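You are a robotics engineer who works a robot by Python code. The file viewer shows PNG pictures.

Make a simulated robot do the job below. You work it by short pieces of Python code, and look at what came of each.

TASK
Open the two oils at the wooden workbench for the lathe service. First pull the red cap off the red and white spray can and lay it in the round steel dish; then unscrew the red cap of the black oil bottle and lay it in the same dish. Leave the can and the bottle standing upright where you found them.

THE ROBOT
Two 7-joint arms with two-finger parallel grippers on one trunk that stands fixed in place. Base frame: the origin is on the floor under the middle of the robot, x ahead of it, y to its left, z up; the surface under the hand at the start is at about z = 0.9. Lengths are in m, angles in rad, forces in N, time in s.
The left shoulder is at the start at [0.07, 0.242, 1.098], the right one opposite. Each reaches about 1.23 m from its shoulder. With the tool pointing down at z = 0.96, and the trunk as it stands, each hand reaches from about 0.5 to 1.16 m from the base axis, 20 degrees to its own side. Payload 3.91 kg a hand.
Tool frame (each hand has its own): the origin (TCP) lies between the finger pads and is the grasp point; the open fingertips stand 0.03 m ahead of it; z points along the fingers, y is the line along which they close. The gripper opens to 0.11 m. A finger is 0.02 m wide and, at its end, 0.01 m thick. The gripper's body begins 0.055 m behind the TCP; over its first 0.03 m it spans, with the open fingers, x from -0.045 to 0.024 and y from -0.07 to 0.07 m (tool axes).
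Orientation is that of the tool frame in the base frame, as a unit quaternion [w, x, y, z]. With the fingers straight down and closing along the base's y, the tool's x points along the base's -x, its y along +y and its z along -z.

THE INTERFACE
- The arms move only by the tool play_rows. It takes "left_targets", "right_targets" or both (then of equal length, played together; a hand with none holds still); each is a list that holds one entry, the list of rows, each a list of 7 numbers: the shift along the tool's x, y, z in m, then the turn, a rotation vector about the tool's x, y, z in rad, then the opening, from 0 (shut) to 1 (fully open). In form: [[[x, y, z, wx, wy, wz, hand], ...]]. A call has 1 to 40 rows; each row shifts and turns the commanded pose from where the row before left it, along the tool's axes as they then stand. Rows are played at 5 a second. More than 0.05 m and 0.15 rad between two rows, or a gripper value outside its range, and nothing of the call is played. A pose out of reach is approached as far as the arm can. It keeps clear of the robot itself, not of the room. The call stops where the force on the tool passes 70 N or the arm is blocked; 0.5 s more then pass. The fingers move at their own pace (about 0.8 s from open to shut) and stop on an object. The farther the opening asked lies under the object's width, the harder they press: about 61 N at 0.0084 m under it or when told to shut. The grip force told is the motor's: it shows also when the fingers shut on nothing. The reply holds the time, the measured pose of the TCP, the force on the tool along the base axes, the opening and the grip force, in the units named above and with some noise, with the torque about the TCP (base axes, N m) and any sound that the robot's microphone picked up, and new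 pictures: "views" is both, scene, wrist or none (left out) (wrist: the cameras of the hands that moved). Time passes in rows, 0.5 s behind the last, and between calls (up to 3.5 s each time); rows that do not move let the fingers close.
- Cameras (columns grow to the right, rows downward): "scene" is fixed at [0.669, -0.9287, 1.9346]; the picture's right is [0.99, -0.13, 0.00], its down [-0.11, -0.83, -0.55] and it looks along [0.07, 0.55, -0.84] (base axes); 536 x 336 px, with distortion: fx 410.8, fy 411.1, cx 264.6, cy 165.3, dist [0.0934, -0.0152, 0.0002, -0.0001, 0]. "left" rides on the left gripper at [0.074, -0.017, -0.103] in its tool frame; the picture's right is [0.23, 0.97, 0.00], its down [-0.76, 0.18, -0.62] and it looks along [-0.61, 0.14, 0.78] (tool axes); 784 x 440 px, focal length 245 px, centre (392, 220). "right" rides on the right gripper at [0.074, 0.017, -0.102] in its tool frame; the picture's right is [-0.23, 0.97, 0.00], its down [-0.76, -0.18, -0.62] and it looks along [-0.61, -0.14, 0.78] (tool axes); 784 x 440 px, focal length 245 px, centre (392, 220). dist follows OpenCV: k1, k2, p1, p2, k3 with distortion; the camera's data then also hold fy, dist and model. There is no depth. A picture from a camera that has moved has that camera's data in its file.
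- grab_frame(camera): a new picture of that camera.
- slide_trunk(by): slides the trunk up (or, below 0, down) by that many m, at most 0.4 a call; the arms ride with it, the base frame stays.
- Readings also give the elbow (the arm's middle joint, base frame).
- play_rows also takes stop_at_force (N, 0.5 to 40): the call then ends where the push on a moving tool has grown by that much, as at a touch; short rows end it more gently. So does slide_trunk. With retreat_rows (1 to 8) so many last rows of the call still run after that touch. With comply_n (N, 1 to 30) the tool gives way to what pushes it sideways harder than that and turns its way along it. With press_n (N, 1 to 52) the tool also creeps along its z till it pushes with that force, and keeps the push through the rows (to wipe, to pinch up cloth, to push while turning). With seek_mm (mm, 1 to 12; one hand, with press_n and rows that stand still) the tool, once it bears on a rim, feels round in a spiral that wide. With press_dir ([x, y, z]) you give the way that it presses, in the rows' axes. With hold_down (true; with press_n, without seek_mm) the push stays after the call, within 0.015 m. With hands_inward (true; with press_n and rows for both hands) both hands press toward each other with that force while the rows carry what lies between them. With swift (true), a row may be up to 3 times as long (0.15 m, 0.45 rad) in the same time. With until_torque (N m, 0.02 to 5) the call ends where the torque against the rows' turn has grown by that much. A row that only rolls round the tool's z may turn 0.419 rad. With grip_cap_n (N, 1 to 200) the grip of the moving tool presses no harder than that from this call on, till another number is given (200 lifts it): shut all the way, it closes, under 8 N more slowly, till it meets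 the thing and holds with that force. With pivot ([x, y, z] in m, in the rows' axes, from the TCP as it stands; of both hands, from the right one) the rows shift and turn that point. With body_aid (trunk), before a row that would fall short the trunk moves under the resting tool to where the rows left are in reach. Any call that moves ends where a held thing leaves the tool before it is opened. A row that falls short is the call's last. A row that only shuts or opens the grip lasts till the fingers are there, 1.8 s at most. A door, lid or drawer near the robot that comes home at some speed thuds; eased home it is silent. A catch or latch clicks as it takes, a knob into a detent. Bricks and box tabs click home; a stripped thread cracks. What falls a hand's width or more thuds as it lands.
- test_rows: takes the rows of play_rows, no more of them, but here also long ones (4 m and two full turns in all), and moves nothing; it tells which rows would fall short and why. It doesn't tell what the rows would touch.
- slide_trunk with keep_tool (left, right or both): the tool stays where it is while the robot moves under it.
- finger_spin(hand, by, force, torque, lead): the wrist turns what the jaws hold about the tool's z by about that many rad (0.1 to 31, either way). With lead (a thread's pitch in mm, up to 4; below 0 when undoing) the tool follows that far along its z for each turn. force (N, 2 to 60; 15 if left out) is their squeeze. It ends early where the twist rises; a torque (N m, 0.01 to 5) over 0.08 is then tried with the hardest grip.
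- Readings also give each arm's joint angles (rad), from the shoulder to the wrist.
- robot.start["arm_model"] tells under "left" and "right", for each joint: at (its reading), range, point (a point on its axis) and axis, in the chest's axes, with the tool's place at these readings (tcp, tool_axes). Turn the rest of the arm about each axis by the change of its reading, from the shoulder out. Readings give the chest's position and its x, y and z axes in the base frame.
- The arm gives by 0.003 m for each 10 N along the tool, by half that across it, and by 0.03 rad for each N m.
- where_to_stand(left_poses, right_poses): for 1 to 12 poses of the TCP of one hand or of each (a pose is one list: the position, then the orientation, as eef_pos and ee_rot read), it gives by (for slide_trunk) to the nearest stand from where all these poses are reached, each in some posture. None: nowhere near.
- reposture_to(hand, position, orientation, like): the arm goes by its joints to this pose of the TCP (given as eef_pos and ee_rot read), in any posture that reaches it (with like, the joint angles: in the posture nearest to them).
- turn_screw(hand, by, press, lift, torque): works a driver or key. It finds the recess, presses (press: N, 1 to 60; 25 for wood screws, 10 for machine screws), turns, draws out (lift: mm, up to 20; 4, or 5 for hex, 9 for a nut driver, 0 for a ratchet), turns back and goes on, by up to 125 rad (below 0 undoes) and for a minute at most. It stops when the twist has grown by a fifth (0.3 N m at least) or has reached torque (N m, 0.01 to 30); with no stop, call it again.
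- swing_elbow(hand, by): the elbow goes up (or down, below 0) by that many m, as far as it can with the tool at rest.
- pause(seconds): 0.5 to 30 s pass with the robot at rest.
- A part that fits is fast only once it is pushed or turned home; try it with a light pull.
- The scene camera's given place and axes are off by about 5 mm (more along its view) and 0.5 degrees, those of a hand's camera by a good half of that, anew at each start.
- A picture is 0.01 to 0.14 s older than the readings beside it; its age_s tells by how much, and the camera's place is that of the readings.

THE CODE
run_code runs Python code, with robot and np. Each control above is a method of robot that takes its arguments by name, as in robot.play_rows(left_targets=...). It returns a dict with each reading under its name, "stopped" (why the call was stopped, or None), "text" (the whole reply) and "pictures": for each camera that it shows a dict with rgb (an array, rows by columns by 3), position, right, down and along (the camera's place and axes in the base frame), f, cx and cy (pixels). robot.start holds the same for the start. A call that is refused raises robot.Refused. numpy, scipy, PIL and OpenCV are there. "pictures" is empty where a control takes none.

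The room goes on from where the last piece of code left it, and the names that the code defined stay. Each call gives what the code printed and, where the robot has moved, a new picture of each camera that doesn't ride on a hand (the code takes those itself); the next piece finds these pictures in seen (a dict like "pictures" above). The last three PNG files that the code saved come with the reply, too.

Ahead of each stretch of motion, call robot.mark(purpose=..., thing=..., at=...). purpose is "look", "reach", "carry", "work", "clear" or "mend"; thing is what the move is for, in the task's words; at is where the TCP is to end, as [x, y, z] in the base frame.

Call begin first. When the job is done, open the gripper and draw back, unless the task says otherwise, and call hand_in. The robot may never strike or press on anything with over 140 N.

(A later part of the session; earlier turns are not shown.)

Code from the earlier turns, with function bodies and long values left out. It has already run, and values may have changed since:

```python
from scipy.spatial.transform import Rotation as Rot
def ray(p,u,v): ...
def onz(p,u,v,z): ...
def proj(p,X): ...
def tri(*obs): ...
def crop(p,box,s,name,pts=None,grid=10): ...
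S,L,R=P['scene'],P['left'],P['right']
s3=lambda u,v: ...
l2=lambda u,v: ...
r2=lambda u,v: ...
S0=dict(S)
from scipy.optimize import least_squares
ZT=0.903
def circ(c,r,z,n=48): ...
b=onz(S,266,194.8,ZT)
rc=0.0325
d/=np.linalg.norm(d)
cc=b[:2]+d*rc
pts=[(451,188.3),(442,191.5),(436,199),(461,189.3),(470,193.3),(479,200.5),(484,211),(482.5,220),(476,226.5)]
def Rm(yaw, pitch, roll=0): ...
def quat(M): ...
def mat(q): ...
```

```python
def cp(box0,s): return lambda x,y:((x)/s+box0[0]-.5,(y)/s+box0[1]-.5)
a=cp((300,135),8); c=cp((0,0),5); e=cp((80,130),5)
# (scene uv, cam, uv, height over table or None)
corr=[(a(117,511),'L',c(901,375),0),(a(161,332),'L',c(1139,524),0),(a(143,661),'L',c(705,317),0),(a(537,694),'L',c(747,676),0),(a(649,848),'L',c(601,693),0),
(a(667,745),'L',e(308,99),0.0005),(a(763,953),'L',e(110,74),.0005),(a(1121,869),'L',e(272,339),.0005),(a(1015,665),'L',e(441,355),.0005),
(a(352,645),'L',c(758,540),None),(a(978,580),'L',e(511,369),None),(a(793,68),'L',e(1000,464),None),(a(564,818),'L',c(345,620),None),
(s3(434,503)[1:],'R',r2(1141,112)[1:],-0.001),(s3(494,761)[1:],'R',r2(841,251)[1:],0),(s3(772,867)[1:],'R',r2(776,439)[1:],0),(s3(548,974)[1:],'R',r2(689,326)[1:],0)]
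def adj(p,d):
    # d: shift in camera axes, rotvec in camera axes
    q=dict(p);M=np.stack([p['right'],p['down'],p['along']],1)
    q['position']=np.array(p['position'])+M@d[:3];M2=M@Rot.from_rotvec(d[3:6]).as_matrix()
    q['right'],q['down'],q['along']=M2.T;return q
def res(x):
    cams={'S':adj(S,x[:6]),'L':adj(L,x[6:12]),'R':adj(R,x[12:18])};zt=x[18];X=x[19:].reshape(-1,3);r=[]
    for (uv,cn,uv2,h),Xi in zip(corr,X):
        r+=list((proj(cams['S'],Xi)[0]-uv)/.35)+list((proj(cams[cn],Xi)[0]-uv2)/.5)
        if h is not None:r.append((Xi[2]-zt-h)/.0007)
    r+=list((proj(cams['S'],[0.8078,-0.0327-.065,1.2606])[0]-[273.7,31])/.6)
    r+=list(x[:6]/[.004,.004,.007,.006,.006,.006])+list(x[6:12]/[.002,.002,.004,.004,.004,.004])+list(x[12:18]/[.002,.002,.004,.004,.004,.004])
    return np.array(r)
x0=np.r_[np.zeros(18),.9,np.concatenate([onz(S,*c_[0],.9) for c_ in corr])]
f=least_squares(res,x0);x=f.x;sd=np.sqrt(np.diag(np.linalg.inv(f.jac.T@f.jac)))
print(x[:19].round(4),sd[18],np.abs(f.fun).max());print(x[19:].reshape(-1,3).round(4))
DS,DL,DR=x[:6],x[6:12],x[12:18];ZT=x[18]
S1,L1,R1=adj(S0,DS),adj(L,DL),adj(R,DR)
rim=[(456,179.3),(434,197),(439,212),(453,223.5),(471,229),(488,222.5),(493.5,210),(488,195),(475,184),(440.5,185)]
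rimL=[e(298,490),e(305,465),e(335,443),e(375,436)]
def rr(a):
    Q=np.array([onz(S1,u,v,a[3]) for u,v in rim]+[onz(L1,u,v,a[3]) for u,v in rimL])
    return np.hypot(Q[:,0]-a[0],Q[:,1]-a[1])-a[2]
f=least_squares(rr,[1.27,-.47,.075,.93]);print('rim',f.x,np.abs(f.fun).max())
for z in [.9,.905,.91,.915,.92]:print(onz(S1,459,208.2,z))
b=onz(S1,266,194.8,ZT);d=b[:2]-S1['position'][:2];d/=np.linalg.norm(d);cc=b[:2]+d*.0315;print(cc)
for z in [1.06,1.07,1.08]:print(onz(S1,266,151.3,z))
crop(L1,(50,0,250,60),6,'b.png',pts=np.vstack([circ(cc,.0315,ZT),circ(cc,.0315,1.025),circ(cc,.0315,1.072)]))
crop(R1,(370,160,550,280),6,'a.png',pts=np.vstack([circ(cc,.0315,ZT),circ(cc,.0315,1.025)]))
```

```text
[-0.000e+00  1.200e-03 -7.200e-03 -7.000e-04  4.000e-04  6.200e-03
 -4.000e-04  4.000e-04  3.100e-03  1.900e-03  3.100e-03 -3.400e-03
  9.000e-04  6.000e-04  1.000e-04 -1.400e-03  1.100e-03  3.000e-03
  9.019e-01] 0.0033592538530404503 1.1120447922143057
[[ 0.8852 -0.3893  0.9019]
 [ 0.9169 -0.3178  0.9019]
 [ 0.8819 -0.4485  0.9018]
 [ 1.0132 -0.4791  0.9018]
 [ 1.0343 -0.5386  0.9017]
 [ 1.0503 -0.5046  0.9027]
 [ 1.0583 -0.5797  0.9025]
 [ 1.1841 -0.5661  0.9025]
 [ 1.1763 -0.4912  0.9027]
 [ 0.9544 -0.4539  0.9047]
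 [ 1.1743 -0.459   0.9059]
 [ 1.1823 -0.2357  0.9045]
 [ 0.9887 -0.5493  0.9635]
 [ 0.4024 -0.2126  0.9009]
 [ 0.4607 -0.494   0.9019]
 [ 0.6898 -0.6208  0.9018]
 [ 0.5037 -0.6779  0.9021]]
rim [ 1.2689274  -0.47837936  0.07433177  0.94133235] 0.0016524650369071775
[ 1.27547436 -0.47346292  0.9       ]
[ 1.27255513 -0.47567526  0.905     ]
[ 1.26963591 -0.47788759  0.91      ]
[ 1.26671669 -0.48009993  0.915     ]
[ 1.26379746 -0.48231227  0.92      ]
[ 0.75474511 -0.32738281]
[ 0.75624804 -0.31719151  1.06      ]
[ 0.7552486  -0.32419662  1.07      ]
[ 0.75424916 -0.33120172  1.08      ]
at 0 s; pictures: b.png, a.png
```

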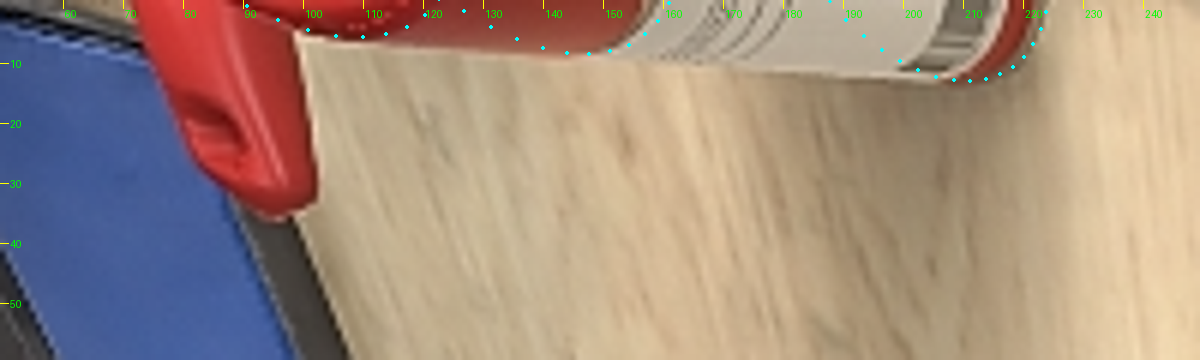

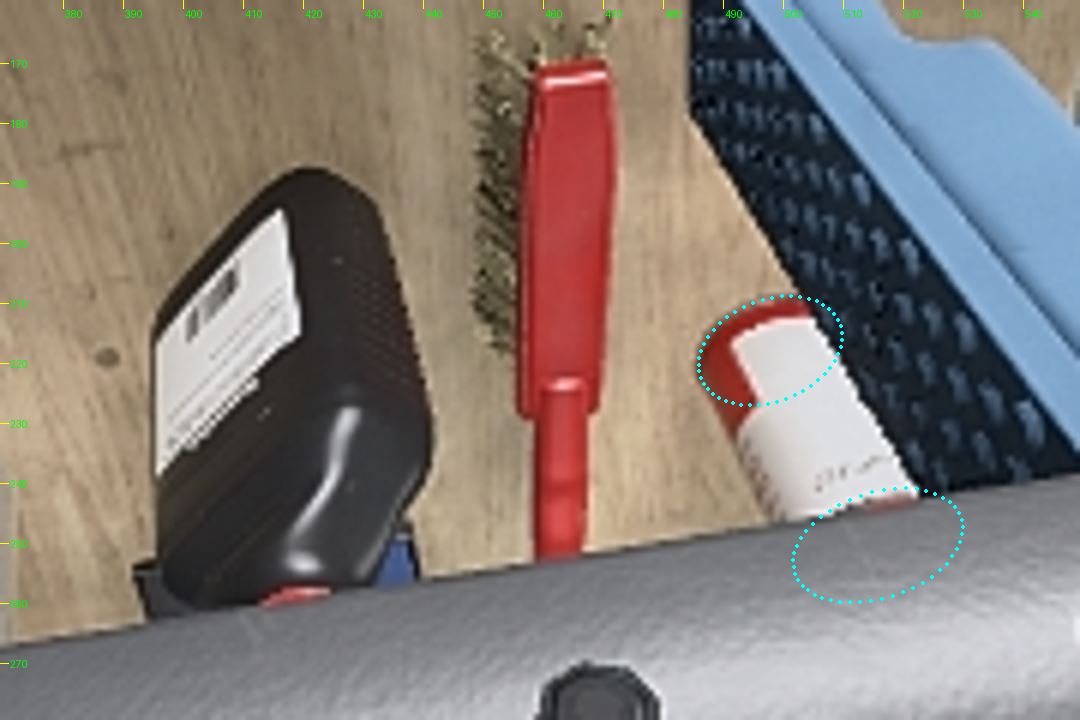

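```python
CAN=np.array([.7547,-.3274]);DISH=np.array([1.269,-.4784])
st=robot.start
cur={h:(np.array(st[h+'_eef_pos']),mat(st[h+'_ee_rot'])) for h in('left','right')}
def rows_of(start,poses):
    p,M=start;out=[]
    for q,N,g in poses:
        out.append([float(v) for v in np.r_[M.T@(np.array(q)-p),Rot.from_matrix(M.T@N).as_rotvec(),g]]);p,M=np.array(q,float),N
    return out
SH=np.array([.070,-.242]);U=(DISH-SH)/np.linalg.norm(DISH-SH);print(U,np.degrees(np.arctan2(U[1],U[0])),np.linalg.norm(DISH-SH))
for p in [20,30,45]:
  for D in [1.16,1.18,1.2,1.22]:
    t=SH+U*D
    ps=[([.74,-.327,1.15],Rm(-11,p),1),([1.1,-.44,1.1],Rm(-11,p),1),([*t,.99],Rm(-11,p),1),([*t,.95],Rm(-11,p),1)]
    r=robot.test_rows(right_targets=[rows_of(cur['right'],ps)]);print(p,D,r['text'])
print(r.keys())
```

```text
[ 0.98111205 -0.19344027] -11.15362316386706 1.222082632230734
20 1.16 right hand would fall short: row 3, 4 (row 3: joint 1, 2 at its end (1 is at the shoulder); short by 0.08 m and 0.0 rad; another posture of the arm reaches the last pose; with body_aid the robot looks for a place from which the rows are in reach)
20 1.18 right hand would fall short: row 3, 4 (row 3: joint 1, 2 at its end (1 is at the shoulder); short by 0.097 m and 0.0 rad; another posture of the arm reaches the last pose; with body_aid the robot looks for a place from which the rows are in reach)
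20 1.2 right hand would fall short: row 3, 4 (row 3: joint 1, 2 at its end (1 is at the shoulder); short by 0.115 m and 0.0 rad; another posture of the arm reaches the last pose; with body_aid the robot looks for a place from which the rows are in reach)
20 1.22 right hand would fall short: row 3, 4 (row 3: joint 1, 2 at its end (1 is at the shoulder); short by 0.133 m and 0.0 rad; another posture of the arm reaches the last pose; with body_aid the robot looks for a place from which the rows are in reach)
30 1.16 right hand would fall short: row 3, 4 (row 3: joint 1, 2 at its end (1 is at the shoulder); short by 0.085 m and 0.0 rad; another posture of the arm reaches the last pose; with body_aid the robot looks for a place from which the rows are in reach)
30 1.18 right hand would fall short: row 3, 4 (row 3: joint 1, 2 at its end (1 is at the shoulder); short by 0.103 m and 0.0 rad; another posture of the arm reaches the last pose; with body_aid the robot looks for a place from which the rows are in reach)
30 1.2 right hand would fall short: row 3, 4 (row 3: joint 1, 2 at its end (1 is at the shoulder); short by 0.121 m and 0.0 rad; another posture of the arm reaches the last pose; with body_aid the robot looks for a place from which the rows are in reach)
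30 1.22 right hand would fall short: row 3, 4 (row 3: joint 1, 2 at its end (1 is at the shoulder); short by 0.14 m and 0.0 rad; no clear posture reaches the last pose from here; with body_aid the robot looks for a place from which the rows are in reach)
45 1.16 right hand would fall short: row 3, 4 (row 3: joint 1, 2 at its end (1 is at the shoulder); short by 0.113 m and 0.0 rad; another posture of the arm reaches the last pose; with body_aid the robot looks for a place from which the rows are in reach)
45 1.18 right hand would fall short: row 3, 4 (row 3: joint 1, 2 at its end (1 is at the shoulder); short by 0.132 m and 0.0 rad; no clear posture reaches the last pose from here; with body_aid the robot looks for a place from which the rows are in reach)
45 1.2 right hand would fall short: row 3, 4 (row 3: joint 1, 2 at its end (1 is at the shoulder); short by 0.15 m and 0.0 rad; no clear posture reaches the last pose from here; with body_aid the robot looks for a place from which the rows are in reach)
45 1.22 right hand would fall short: row 3, 4 (row 3: joint 1, 2 at its end (1 is at the shoulder); short by 0.167 m and 0.0 rad; no clear posture reaches the last pose from here; with body_aid the robot looks for a place from which the rows are in reach)
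dict_keys(['stopped', 'text', 'right hand would fall short', 'pictures'])
at 0 s; pictures: scene
```

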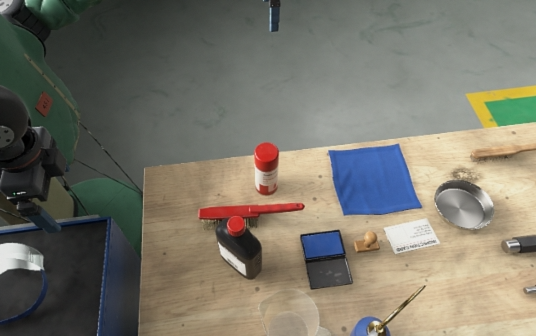

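```python
AM=st['arm_model'];CH=np.array(st['chest position']);CA=np.array(st['chest axes']).T
def fk(h,q,dz=0):
    m=AM[h];Rr=np.eye(3);t=np.zeros(3);pts=[];axs=[]
    for i in range(7):
        p=np.array(m['point'][i]);a=np.array(m['axis'][i]);a=a/np.linalg.norm(a)
        pts.append(Rr@p+t);axs.append(Rr@a)
        Ri=Rot.from_rotvec(a*(q[i]-m['at'][i])).as_matrix()
        t=t+Rr@(p-Ri@p);Rr=Rr@Ri
    o=CH+[0,0,dz]
    return CA@(Rr@np.array(m['tcp'])+t)+o,CA@Rr@np.array(m['tool_axes']).T,np.array(pts)@CA.T+o,np.array(axs)@CA.T
np.set_printoptions(precision=4,suppress=True,linewidth=160)
for h in('left','right'):
    p,M,pts,ax=fk(h,st[h+'_joint angles']);print(p,st[h+'_eef_pos']);print(M);print(pts)
def ik(h,p,M,q0,dz=0,elbow=None,we=.02,wq=.002):
    rg=np.array(AM[h]['range']);q0=np.clip(q0,rg[:,0]+.021,rg[:,1]-.021)
    def r(q):
        a,N,pts,_=fk(h,q,dz)
        return np.r_[a-p,.3*Rot.from_matrix(N@M.T).as_rotvec(),wq*(q-q0),(we*(pts[3]-elbow) if elbow is not None else [])]
    f=least_squares(r,q0,bounds=(rg[:,0]+.02,rg[:,1]-.02),max_nfev=100)
    return f.x,np.linalg.norm(f.fun[:6])
rng=np.random.default_rng(0)
def sols(h,p,M,dz=0,n=14):
    rg=np.array(AM[h]['range'])
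    for i in range(n):
        q,e_=ik(h,np.array(p),M,rng.uniform(rg[:,0],rg[:,1]),dz,wq=.0003)
        if e_<.002:print('  ',q.round(2),'elbow',fk(h,q,dz)[2][3].round(3),round(e_,4))
print('dish');sols('right',[*(SH+U*1.18),.95],Rm(-11,30),.05)
print('can');sols('right',[.74,-.325,1.06],Rm(-11,30),.05)
```

```text
[ 0.7989 -0.0286  1.2972] [0.8078, -0.0327, 1.2906]
[[-1.      0.0017  0.0058]
 [ 0.0016  1.     -0.0036]
 [-0.0058 -0.0036 -1.    ]]
[[ 0.0702  0.156   1.0989]
 [ 0.0702  0.2427  1.0989]
 [ 0.2191  0.2881  1.1446]
 [ 0.5725  0.36    1.2652]
 [ 0.666   0.2484  1.3408]
 [ 0.7978 -0.028   1.4872]
 [ 0.7981 -0.0282  1.4322]]
[ 0.3498 -0.5273  1.33  ] [0.3589, -0.5319, 1.3242]
[[-1.     -0.0009  0.0052]
 [-0.0009  1.     -0.0034]
 [-0.0052 -0.0034 -1.    ]]
[[ 0.07   -0.1557  1.0988]
 [ 0.0699 -0.2423  1.0988]
 [ 0.0157 -0.381   1.1634]
 [-0.0813 -0.7054  1.3366]
 [ 0.0593 -0.6671  1.4117]
 [ 0.3488 -0.5267  1.5199]
 [ 0.3491 -0.5269  1.465 ]]
dish
   [ 1.22  0.3  -0.39  0.55 -2.84  0.69  0.2 ] elbow [ 0.57  -0.39   1.001] 0.0
   [ 1.22  0.3  -0.39  0.55 -2.84  0.69  0.2 ] elbow [ 0.57  -0.39   1.001] 0.0
   [ 1.24  0.35 -0.59  0.55  0.43 -0.67 -2.86] elbow [ 0.568 -0.408  1.012] 0.0
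   [ 1.44 -0.07  1.46  0.55  2.23  0.54 -0.59] elbow [ 0.608 -0.241  1.081] 0.0
   [ 1.51  0.46 -1.73  0.55 -2.02  0.46  0.67] elbow [ 0.57  -0.448  1.112] 0.0
   [ 1.57  0.44 -1.95  0.55 -1.86  0.41  0.72] elbow [ 0.574 -0.442  1.133] 0.0
   [ 1.23  0.32 -0.48  0.55 -2.78  0.68  0.24] elbow [ 0.569 -0.398  1.006] 0.0
can
   [ 0.65  0.78 -0.4   2.26  0.34 -1.63 -2.32] elbow [ 0.336 -0.611  0.853] 0.0
   [ 2.39  0.93 -2.55  2.26 -2.56  1.07  1.87] elbow [ 0.324 -0.663  1.378] 0.0
   [ 0.62 -0.38  0.36  2.26  2.82  1.65 -0.43] elbow [ 0.393 -0.054  0.757] 0.0
   [ 0.61  0.7  -0.33  2.26 -2.84  1.66  0.74] elbow [ 0.339 -0.582  0.824] 0.0
   [ 0.55 -0.13  0.19  2.26 -0.19 -1.72  2.98] elbow [ 0.381 -0.179  0.709] 0.0
   [-1.02  2.06  0.95  2.26 -2.56  1.2   1.66] elbow [ 0.321 -0.705  1.277] 0.0
   [ 0.61  0.7  -0.33  2.26 -2.84  1.66  0.74] elbow [ 0.339 -0.582  0.824] 0.0
at 0 s; pictures: none, as the robot has not moved
```

```python
_fk=fk
def fk(h,q,dz=0):
    p,M,pts,ax=_fk(h,q,dz);return CA@p,CA@M,pts@CA.T,ax@CA.T
for h in('left','right'):print(fk(h,st[h+'_joint angles'])[0],st[h+'_eef_pos'])
from scipy.spatial.transform import Slerp
from scipy.interpolate import CubicSpline,PchipInterpolator
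def path(way,n=None,ease=True,vmax=.04,wmax=.125):
    # way: list of (p,M,g); smooth curve, returns poses after the first
    Pp=np.array([w[0] for w in way],float);Rs=Rot.from_matrix([w[1] for w in way]);G=[w[2] for w in way]
    d=[max(np.linalg.norm(Pp[i+1]-Pp[i])/vmax,(Rs[i].inv()*Rs[i+1]).magnitude()/wmax,1e-3) for i in range(len(way)-1)]
    s=np.r_[0,np.cumsum(d)]
    if n is None:n=int(np.ceil(s[-1]*1.08+(2 if ease else 0)))
    w=np.ones(n)
    if ease and n>=5:w[[0,-1]]=.35;w[[1,-2]]=.75
    t=np.clip(np.cumsum(w)/w.sum()*s[-1],0,s[-1])
    pp=PchipInterpolator(s,Pp)(t);rr_=Slerp(s,Rs)(t).as_matrix();gg=np.interp(t,s,G)
    return list(zip(pp,rr_,gg))
def sim(h,q,poses,dz=0,every=3):
    q=np.array(q,float)
    for i,(p,M,g) in enumerate(poses):
        q,e_=ik(h,p,M,q,dz)
        if every and (i%every==0 or i==len(poses)-1):print(i,p.round(3),q.round(2),fk(h,q,dz)[2][3].round(3),round(e_,4))
    return q
ML=Rm(-75,8);GL=np.r_[CAN,.966]
preL=GL-ML[:,2]*.10
pl=path([(*cur['left'],1),(preL+[0,.05,.07],Rm(-80,20),1),(preL,ML,1)])
ql=sim('left',st['left_joint angles'],pl+[(GL,ML,1)])
print(robot.test_rows(left_targets=[rows_of(cur['left'],pl+[(GL,ML,1)])])['text'])
MR=Rm(20,25);GR=np.r_[CAN,1.065]-MR[:,2]*.02;preR=GR-MR[:,2]*.09+[0,0,.02]
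for q3 in [-1.9,-2.2,-2.45]:
    qr,e_=ik('right',preR,MR,np.array([-q3-.1,1.1,q3,2.26,.64,-1.2,-1.5]));print('pre',qr,fk('right',qr)[2][3])
    SH=np.array([.0774,-.246]);U=(DISH-SH)/np.linalg.norm(DISH-SH)
    pr=path([(GR+[0,0,.06],MR,1),([1.0,-.42,1.12],Rm(-5,25),1),([*(SH+U*1.19),1.0],Rm(-11,25),1),([*(SH+U*1.2),.96],Rm(-11,25),1)])
    sim('right',qr,pr,.06,every=4)
qr,e_=ik('right',preR,MR,np.array([2.1,1.1,-2.2,2.26,.64,-1.2,-1.5]))
for t in np.linspace(0,1,9):
    q=np.array(st['right_joint angles'])*(1-t)+qr*t;p,M,pts,_=fk('right',q);print(t,p,M[:,2],pts[3])
```

```text
[ 0.8075 -0.0336  1.2917] [0.8078, -0.0327, 1.2906]
[ 0.3585 -0.5322  1.3257] [0.3589, -0.5319, 1.3242]
0 [ 0.805 -0.033  1.29 ] [ 1.88  0.3  -1.28  1.32 -1.33  1.99 -1.98] [0.578 0.361 1.267] 0.0
3 [ 0.784 -0.039  1.28 ] [ 1.82  0.34 -1.22  1.37 -1.19  1.9  -1.68] [0.581 0.383 1.239] 0.0
6 [ 0.765 -0.055  1.254] [ 1.74  0.39 -1.18  1.47 -1.1   1.71 -1.37] [0.582 0.412 1.198] 0.0
9 [ 0.749 -0.079  1.213] [ 1.64  0.44 -1.15  1.59 -1.08  1.46 -1.09] [0.579 0.439 1.147] 0.0
12 [ 0.738 -0.11   1.163] [ 1.53  0.48 -1.16  1.72 -1.14  1.17 -0.82] [0.573 0.459 1.093] 0.0
15 [ 0.731 -0.146  1.106] [ 1.44  0.5  -1.21  1.83 -1.31  0.85 -0.5 ] [0.565 0.469 1.045] 0.0
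18 [ 0.729 -0.186  1.044] [ 1.34  0.49 -1.27  1.9  -1.68  0.56 -0.04] [0.561 0.46  0.994] 0.0
21 [ 0.729 -0.232  0.98 ] [ 1.12  0.4  -1.22  1.88 -2.05  0.41  0.12] [0.544 0.417 0.887] 0.0
22 [ 0.755 -0.327  0.966] [ 1.14  0.22 -1.24  1.7  -2.09  0.4   0.11] [0.567 0.322 0.881] 0.0
every row is in reach
pre [ 2.0051  1.4693 -1.7404  2.351   1.0619 -0.7933 -2.3411] [ 0.1624 -0.7808  1.1277]
0 [ 0.75  -0.338  1.133] [ 1.87  1.31 -1.78  2.21  0.84 -0.71 -2.18] [ 0.246 -0.76   1.199] 0.0
4 [ 0.875 -0.383  1.13 ] [ 1.83  1.16 -1.77  1.94  0.75 -0.76 -2.07] [ 0.322 -0.727  1.21 ] 0.0
8 [ 1.004 -0.421  1.12 ] [ 1.77  0.97 -1.77  1.62  0.69 -0.8  -1.98] [ 0.409 -0.672  1.214] 0.0
12 [ 1.147 -0.454  1.078] [ 1.69  0.73 -1.78  1.13  0.79 -0.61 -2.09] [ 0.501 -0.582  1.197] 0.0
16 [ 1.246 -0.474  0.998] [ 1.55  0.45 -1.76  0.55  1.05 -0.41 -2.38] [ 0.58  -0.448  1.136] 0.0
18 [ 1.255 -0.476  0.96 ] [ 1.49  0.38 -1.73  0.4   1.14 -0.35 -2.51] [ 0.591 -0.413  1.108] 0.0
pre [ 2.3084  1.4581 -2.0597  2.351   1.0555 -0.7614 -2.3156] [ 0.158  -0.7803  1.1449]
0 [ 0.75  -0.338  1.133] [ 2.13  1.29 -2.06  2.21  0.81 -0.66 -2.1 ] [ 0.243 -0.757  1.236] 0.0
4 [ 0.875 -0.383  1.13 ] [ 2.04  1.13 -2.04  1.94  0.73 -0.69 -1.95] [ 0.32  -0.721  1.259] 0.0
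8 [ 1.004 -0.421  1.12 ] [ 1.95  0.93 -2.02  1.62  0.7  -0.73 -1.85] [ 0.408 -0.662  1.268] 0.0
12 [ 1.147 -0.454  1.078] [ 1.82  0.7  -2.04  1.13  0.84 -0.53 -1.95] [ 0.504 -0.57   1.244] 0.0
16 [ 1.246 -0.474  0.998] [ 1.61  0.43 -2.    0.55  1.19 -0.35 -2.31] [ 0.583 -0.442  1.157] 0.0
18 [ 1.255 -0.476  0.96 ] [ 1.53  0.37 -1.95  0.4   1.3  -0.31 -2.47] [ 0.593 -0.41   1.121] 0.0
pre [ 2.5702  1.4343 -2.3402  2.351   1.0462 -0.7241 -2.284 ] [ 0.1531 -0.7788  1.1652]
0 [ 0.75  -0.338  1.133] [ 2.31  1.25 -2.28  2.21  0.77 -0.6  -2.01] [ 0.241 -0.751  1.271] 0.0
4 [ 0.875 -0.383  1.13 ] [ 2.19  1.08 -2.24  1.94  0.69 -0.64 -1.85] [ 0.319 -0.711  1.298] 0.0
8 [ 1.004 -0.421  1.12 ] [ 2.07  0.89 -2.2   1.62  0.7  -0.67 -1.74] [ 0.408 -0.649  1.308] 0.0
12 [ 1.147 -0.454  1.078] [ 1.9   0.66 -2.22  1.13  0.86 -0.47 -1.84] [ 0.507 -0.556  1.277] 0.0
16 [ 1.246 -0.474  0.998] [ 1.65  0.41 -2.16  0.55  1.3  -0.31 -2.27] [ 0.586 -0.435  1.171] 0.0
18 [ 1.255 -0.476  0.96 ] [ 1.56  0.36 -2.09  0.4   1.42 -0.28 -2.45] [ 0.595 -0.406  1.129] 0.0
0.0 [ 0.3585 -0.5322  1.3257] [-0.0015  0.0002 -1.0001] [-0.0726 -0.7102  1.3346]
0.125 [ 0.3865 -0.5746  1.2694] [ 0.1568  0.0456 -0.9866] [-0.0816 -0.7355  1.2689]
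0.25 [ 0.4262 -0.5954  1.2155] [ 0.3026  0.0736 -0.9503] [-0.0714 -0.7558  1.2078]
0.375 [ 0.4751 -0.5932  1.1704] [ 0.4361  0.0928 -0.8952] [-0.0449 -0.7712  1.1567]
0.5 [ 0.528  -0.5696  1.1389] [ 0.5579  0.1118 -0.8224] [-0.0063 -0.7815  1.1201]
0.625 [ 0.5784 -0.5284  1.1224] [ 0.666   0.1384 -0.7331] [ 0.039  -0.7871  1.1004]
0.75 [ 0.6199 -0.4754  1.1189] [ 0.7553  0.1789 -0.6306] [ 0.0851 -0.7884  1.0989]
0.875 [ 0.648  -0.4173  1.1238] [ 0.819   0.2365 -0.523 ] [ 0.1265 -0.7859  1.1145]
1.0 [ 0.661  -0.3615  1.1315] [ 0.8517  0.3099 -0.4226] [ 0.158  -0.7803  1.1449]
at 0 s; pictures: scene
```

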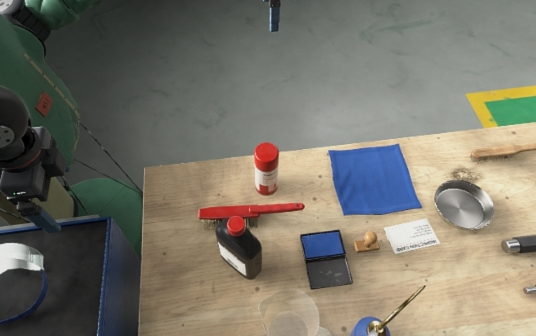

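```python
DZ=0.08
state={}
def upd(r,show=True):
    for k,v in r.items():
        if k not in('pictures','text'):state[k]=v
    if show:print(r['text'])
    return r
def meas(h):return np.array(state[h+'_eef_pos']),mat(state[h+'_ee_rot'])
upd(st,False)
pre0=np.array([.625,-.365,1.205]);M0=Rm(15,32)
qr,e_=ik('right',pre0,M0,np.array([2.3,1.25,-2.2,2.3,.9,-.8,-2.1]),DZ);print(qr,e_)
ok=True
for t in np.linspace(0,1,9):
    q=np.array(st['right_joint angles'])*(1-t)+qr*t;p,M,pts,_=fk('right',q,DZ);print(t,p,pts[3])
    ok&=p[2]>1.17
if ok and e_<1e-3:
    robot.mark(purpose='reach',thing='red cap of the spray can',at=pre0.tolist())
    upd(robot.slide_trunk(by=DZ),False)
    upd(robot.reposture_to(hand='right',position=pre0.tolist(),orientation=quat(M0),like=qr.tolist()))
    def grab(c,n=1):
        ps=[robot.grab_frame(camera=c)['pictures'][c] for i in range(n)];p=dict(ps[-1])
        if n>1:
            p['rgb']=np.mean([q['rgb'] for q in ps],0).round().astype(np.uint8)
            for k in('position','right','down','along'):p[k]=np.mean([q[k] for q in ps],0)
        return adj(p,{'scene':DS,'left':DL,'right':DR}[c])
    def full(p,name,pts=None):crop(p,(0,0,p['rgb'].shape[1],p['rgb'].shape[0]),3 if 'dist' in p else 2,name,pts,grid=50)
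    R2=grab('right',3);S2=grab('scene',3)
    full(R2,'a.png',np.vstack([circ(CAN,.0315,ZT),circ(CAN,.0315,1.025),circ(CAN,.0315,1.074)]));full(S2,'b.png')
```

```text
[ 2.4242  1.4724 -2.1221  2.412   1.1301 -0.9494 -2.2793] 1.1041507523231107e-05
0.0 [ 0.3591 -0.5325  1.4057] [-0.0721 -0.7105  1.4146]
0.125 [ 0.3789 -0.5737  1.3484] [-0.0841 -0.7355  1.3469]
0.25 [ 0.4118 -0.5918  1.2929] [-0.0754 -0.7556  1.2838]
0.375 [ 0.4551 -0.5866  1.2466] [-0.0492 -0.7709  1.2313]
0.5 [ 0.5032 -0.5606  1.2141] [-0.0104 -0.7812  1.1942]
0.625 [ 0.5492 -0.5187  1.197 ] [ 0.0351 -0.787   1.1754]
0.75 [ 0.5869 -0.4674  1.1928] [ 0.0807 -0.7887  1.1756]
0.875 [ 0.6126 -0.4138  1.1972] [ 0.1202 -0.7868  1.1935]
1.0 [ 0.625 -0.365  1.205] [ 0.148  -0.7819  1.226 ]
time_s: 8.9
left_eef_pos: [0.8077, -0.0313, 1.37]
left_ee_rot: [-0.001, 0.0, 1.0, 0.001]
left_force: [0.7, 0.1, 0.1]
left_wrist_torque: [0.01, 0.03, 0.01]
left_finger_gap: 0.1099
left_grasp_force: 0.1
left_joint angles: [1.873, 0.288, -1.26, 1.325, -1.37, 2.011, -2.014]
left_elbow: [0.5713, 0.363, 1.3477]
right_eef_pos: [0.6249, -0.363, 1.2044]
right_ee_rot: [-0.063, 0.867, 0.115, 0.48]
right_force: [1.3, -0.5, 0.5]
right_wrist_torque: [0.03, 0.01, -0.01]
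right_finger_gap: 0.11
right_grasp_force: 0.0
right_joint angles: [2.307, 1.482, -1.99, 2.414, 1.14, -0.969, -2.293]
right_elbow: [0.1387, -0.78, 1.2208]
trunk travel left (down, up): [-0.623, 0.317]
chest position: [0.0107, -0.0036, 1.1767]
chest axes: [[1.0, 0.0, -0.0083], [0.0, 1.0, 0.0036], [0.0083, -0.0036, 1.0]]
at 9 s; pictures: scene, a.png, b.png
```

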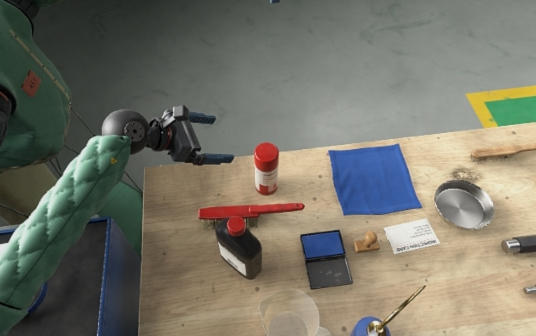

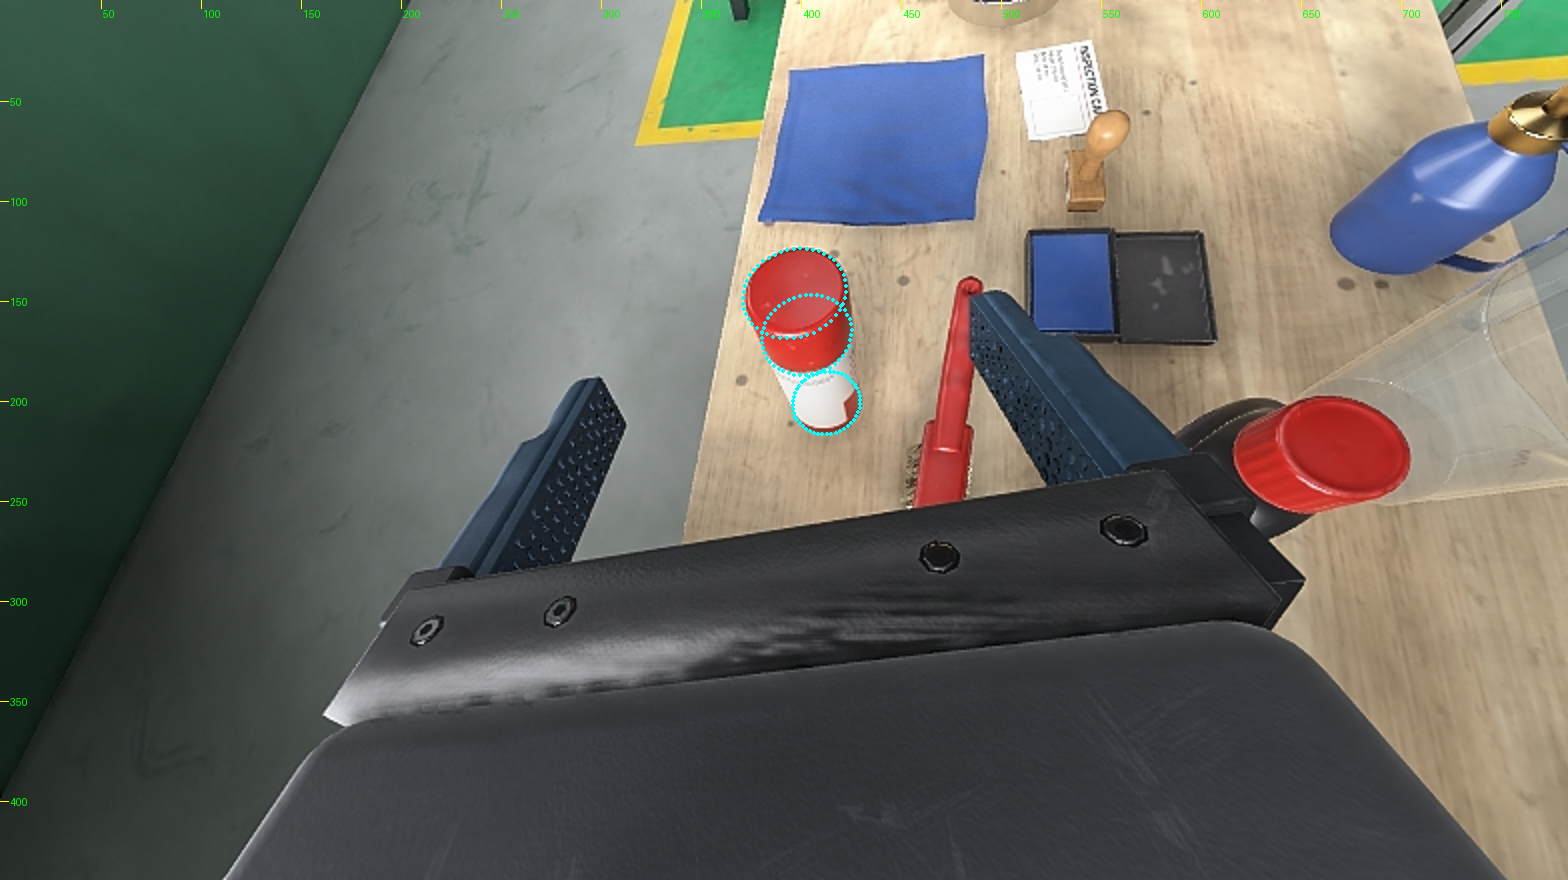

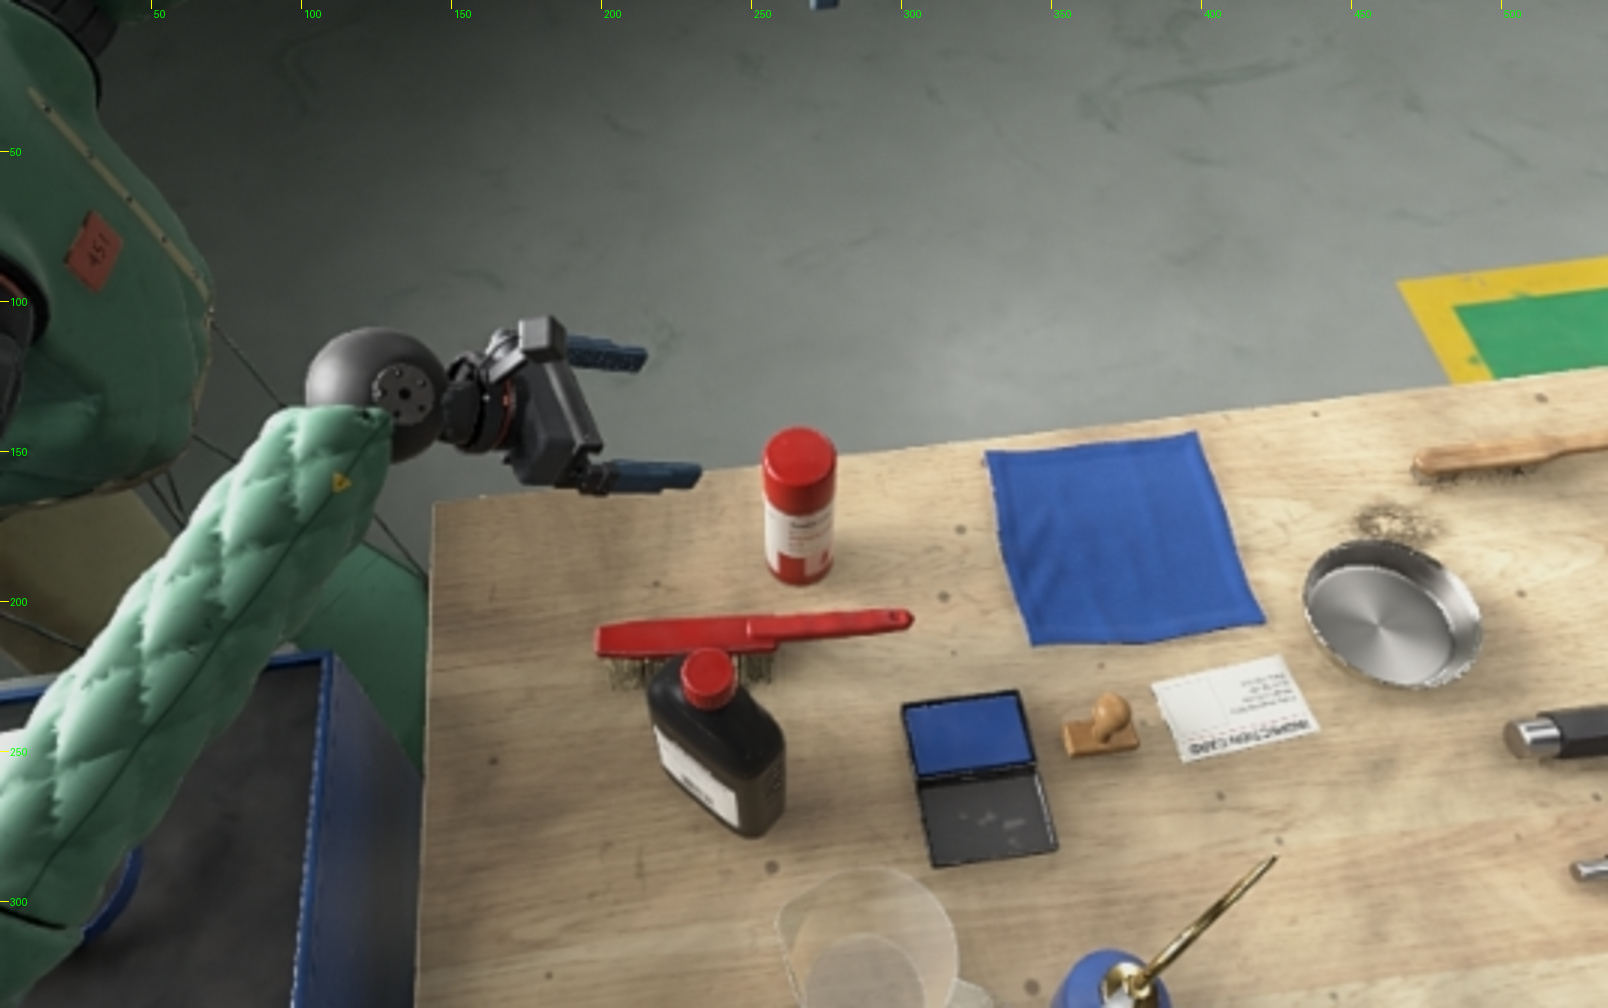

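```python
crop(R2,(360,115,445,225),9,'a.png')
crop(R2,(580,185,720,280),8,'b.png')
h2=lambda p,u,v:(p,(u+.5)/2-.5,(v+.5)/2-.5)
print('bottle cap top',tri(h2(R2,1345,447),(S1,235.3,223.3)))
print('can top',tri(h2(R2,795,291),(S1,266,151.3)))
print('knot',tri(h2(R2,903,281),(S1,*a(117,511))))
print('cloth',tri(h2(R2,974,219),(S1,*a(352,645))),tri(h2(R2,984,55),(S1,*a(978,580))),tri(h2(R2,790,70),(S1,*a(793,68))))
print('card',tri(h2(R2,1016,52),(S1,*a(1015,665))),tri(h2(R2,1091,41),(S1,*a(1121,869))),tri(h2(R2,1030,140),(S1,*a(667,745))))
print('brush hole',tri(h2(R2,970,288),(S1,*s3(897,617)[1:])))
print('brush step',tri(h2(R2,948,424),(S1,*s3(777,632)[1:])))
```

```text
bottle cap top (array([ 0.6563, -0.5438,  1.1273]), [0.0006, 0.0006])
can top (array([ 0.7544, -0.3286,  1.0755]), [0.0005, 0.0005])
knot (array([ 0.8853, -0.3895,  0.9026]), [0.0003, 0.0003])
cloth (array([ 0.9547, -0.4535,  0.9047]), [0.0006, 0.0006]) (array([ 1.1736, -0.4593,  0.9079]), [0.0008, 0.0008]) (array([ 1.1802, -0.2384,  0.9092]), [0.0004, 0.0004])
card (array([ 1.1746, -0.4921,  0.9072]), [0.0006, 0.0006]) (array([ 1.1826, -0.5668,  0.9052]), [0.0005, 0.0005]) (array([ 1.05  , -0.505 ,  0.9059]), [0.0005, 0.0005])
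brush hole (array([ 0.8259, -0.4419,  0.975 ]), [0.0007, 0.0007])
brush step (array([ 0.7203, -0.4313,  0.9538]), [0.0003, 0.0003])
at 9 s; pictures: a.png, b.png
```

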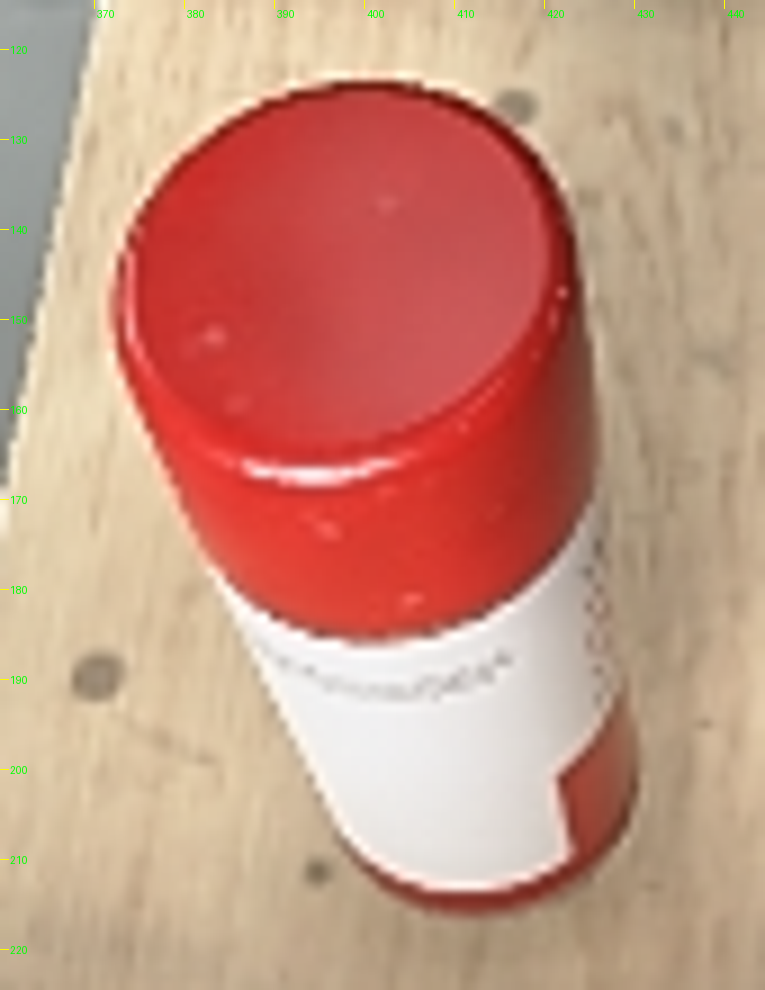

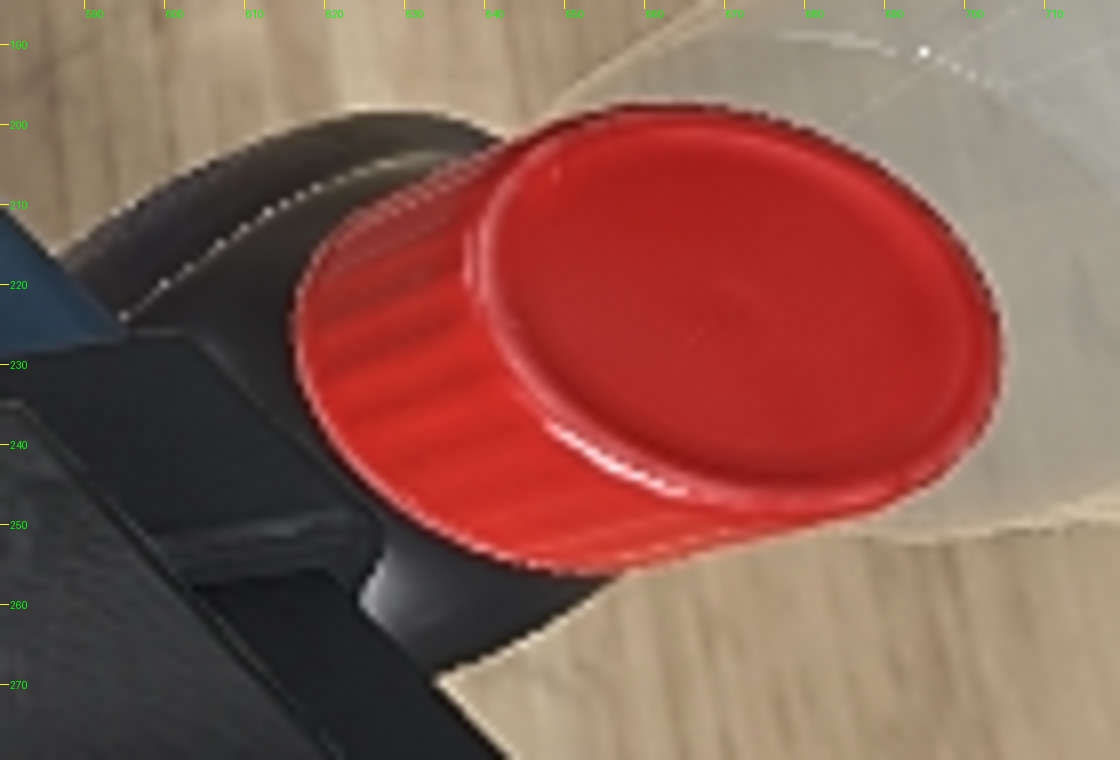

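```python
b8=cp((580,185),8)
topb=[b8(*q) for q in [(680,101),(860,147),(970,250),(1002,350),(965,452),(880,505),(560,120)]]
botb=[b8(*q) for q in [(292,330),(312,255),(310,410),(375,500),(470,555),(580,576)]]
Q=np.array([onz(R2,u,v,1.126) for u,v in topb]);f=least_squares(lambda a_:np.hypot(Q[:,0]-a_[0],Q[:,1]-a_[1])-a_[2],[.65,-.54,.02]);print(f.x)
for z in[1.1,1.103,1.106]:
    Q=np.array([onz(R2,u,v,z) for u,v in botb]);f=least_squares(lambda a_:np.hypot(Q[:,0]-a_[0],Q[:,1]-a_[1])-a_[2],[.65,-.54,.02]);print(z,f.x)
CAN=np.array([.7547,-.3278])
ML=Rm(-80,8);GL=np.r_[CAN,.968]-ML[:,2]*.006
preL=GL-ML[:,2]*.085
pl=path([(*meas('left'),1),(preL+[0,.055,.07],Rm(-83,18),1),(preL,ML,1),(GL,ML,1)])
MR=Rm(14,26);GR=np.r_[CAN,1.065]-MR[:,2]*.019;preR=GR-MR[:,2]*.06+[0,0,.01]
pr=path([(*meas('right'),1),(preR,MR,.78),(GR,MR,.78)],n=len(pl))
sim('left',state['left_joint angles'],pl,DZ,6);sim('right',state['right_joint angles'],pr,DZ,6)
rl,rr2=rows_of(meas('left'),pl),rows_of(meas('right'),pr)
t=robot.test_rows(left_targets=[rl],right_targets=[rr2])['text'];print(len(rl),t)
if t.startswith('every row'):
    robot.mark(purpose='reach',thing='spray can and its red cap',at=GR.tolist())
    upd(robot.play_rows(left_targets=[rl],right_targets=[rr2]))
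    print(GL,GR)
    cp_=np.vstack([circ(CAN,.0315,ZT),circ(CAN,.0315,1.027),circ(CAN,.0315,1.074)])
    R3=grab('right');L3=grab('left');S3=grab('scene',3)
    full(R3,'a.png',cp_);full(L3,'b.png',cp_);crop(S3,(150,30,350,230),5,'c.png')
```

```text
[ 0.6571 -0.5439  0.0189]
1.1 [ 0.6581 -0.5469  0.0204]
1.103 [ 0.6571 -0.5449  0.0201]
1.106 [ 0.656  -0.5428  0.0198]
0 [ 0.805 -0.031  1.367] [ 1.87  0.3  -1.28  1.33 -1.34  1.99 -1.98] [0.579 0.363 1.344] 0.0
6 [ 0.771 -0.053  1.295] [ 1.7   0.4  -1.19  1.49 -1.12  1.7  -1.42] [0.585 0.417 1.254] 0.0
12 [ 0.747 -0.107  1.185] [ 1.46  0.48 -1.17  1.71 -1.15  1.17 -0.93] [0.571 0.46  1.134] 0.0
18 [ 0.739 -0.182  1.054] [ 1.24  0.49 -1.27  1.85 -1.52  0.55 -0.33] [0.548 0.459 1.025] 0.0
24 [ 0.754 -0.322  0.969] [ 1.1   0.24 -1.32  1.63 -1.7   0.3  -0.33] [0.556 0.333 0.941] 0.0
0 [ 0.626 -0.363  1.202] [ 2.3   1.47 -2.    2.41  1.12 -0.96 -2.28] [ 0.152 -0.782  1.22 ] 0.0
6 [ 0.646 -0.356  1.16 ] [ 2.22  1.45 -2.05  2.41  0.93 -0.87 -2.17] [ 0.165 -0.78   1.22 ] 0.0
12 [ 0.673 -0.349  1.124] [ 2.14  1.41 -2.08  2.38  0.73 -0.81 -2.03] [ 0.189 -0.775  1.224] 0.0
18 [ 0.704 -0.34   1.094] [ 2.06  1.34 -2.1   2.33  0.59 -0.76 -1.91] [ 0.223 -0.766  1.231] 0.0
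24 [ 0.738 -0.332  1.073] [ 2.    1.27 -2.1   2.26  0.52 -0.73 -1.84] [ 0.258 -0.754  1.237] 0.0
25 every row is in reach
time_s: 14.6
left_eef_pos: [0.7555, -0.3223, 0.9668]
left_ee_rot: [0.424, 0.577, -0.485, 0.502]
left_force: [-0.1, -0.3, -0.5]
left_wrist_torque: [-0.07, 0.01, -0.02]
left_finger_gap: 0.1099
left_grasp_force: 0.0
left_joint angles: [1.367, 0.265, -1.649, 1.635, -1.244, 0.017, -0.541]
left_elbow: [0.5917, 0.3495, 1.0673]
right_eef_pos: [0.7366, -0.334, 1.0767]
right_ee_rot: [-0.067, 0.841, 0.101, 0.527]
right_force: [0.3, 0.1, 0.0]
right_wrist_torque: [0.02, 0.04, 0.02]
right_finger_gap: 0.086
right_grasp_force: 0.1
right_joint angles: [2.03, 1.278, -2.114, 2.269, 0.529, -0.731, -1.843]
right_elbow: [0.2461, -0.7519, 1.2421]
left joints allow a turn about the tool's z of: [4.014, -6.109]
right joints allow a turn about the tool's z of: [5.236, -1.396]
trunk travel left (down, up): [-0.623, 0.317]
chest position: [0.0112, -0.0039, 1.1763]
chest axes: [[1.0, -0.0001, -0.0087], [0.0002, 1.0, 0.0038], [0.0087, -0.0038, 1.0]]
[ 0.7537 -0.3219  0.9688] [ 0.7381 -0.3319  1.0733]
at 15 s; pictures: scene, a.png, b.png, c.png
```

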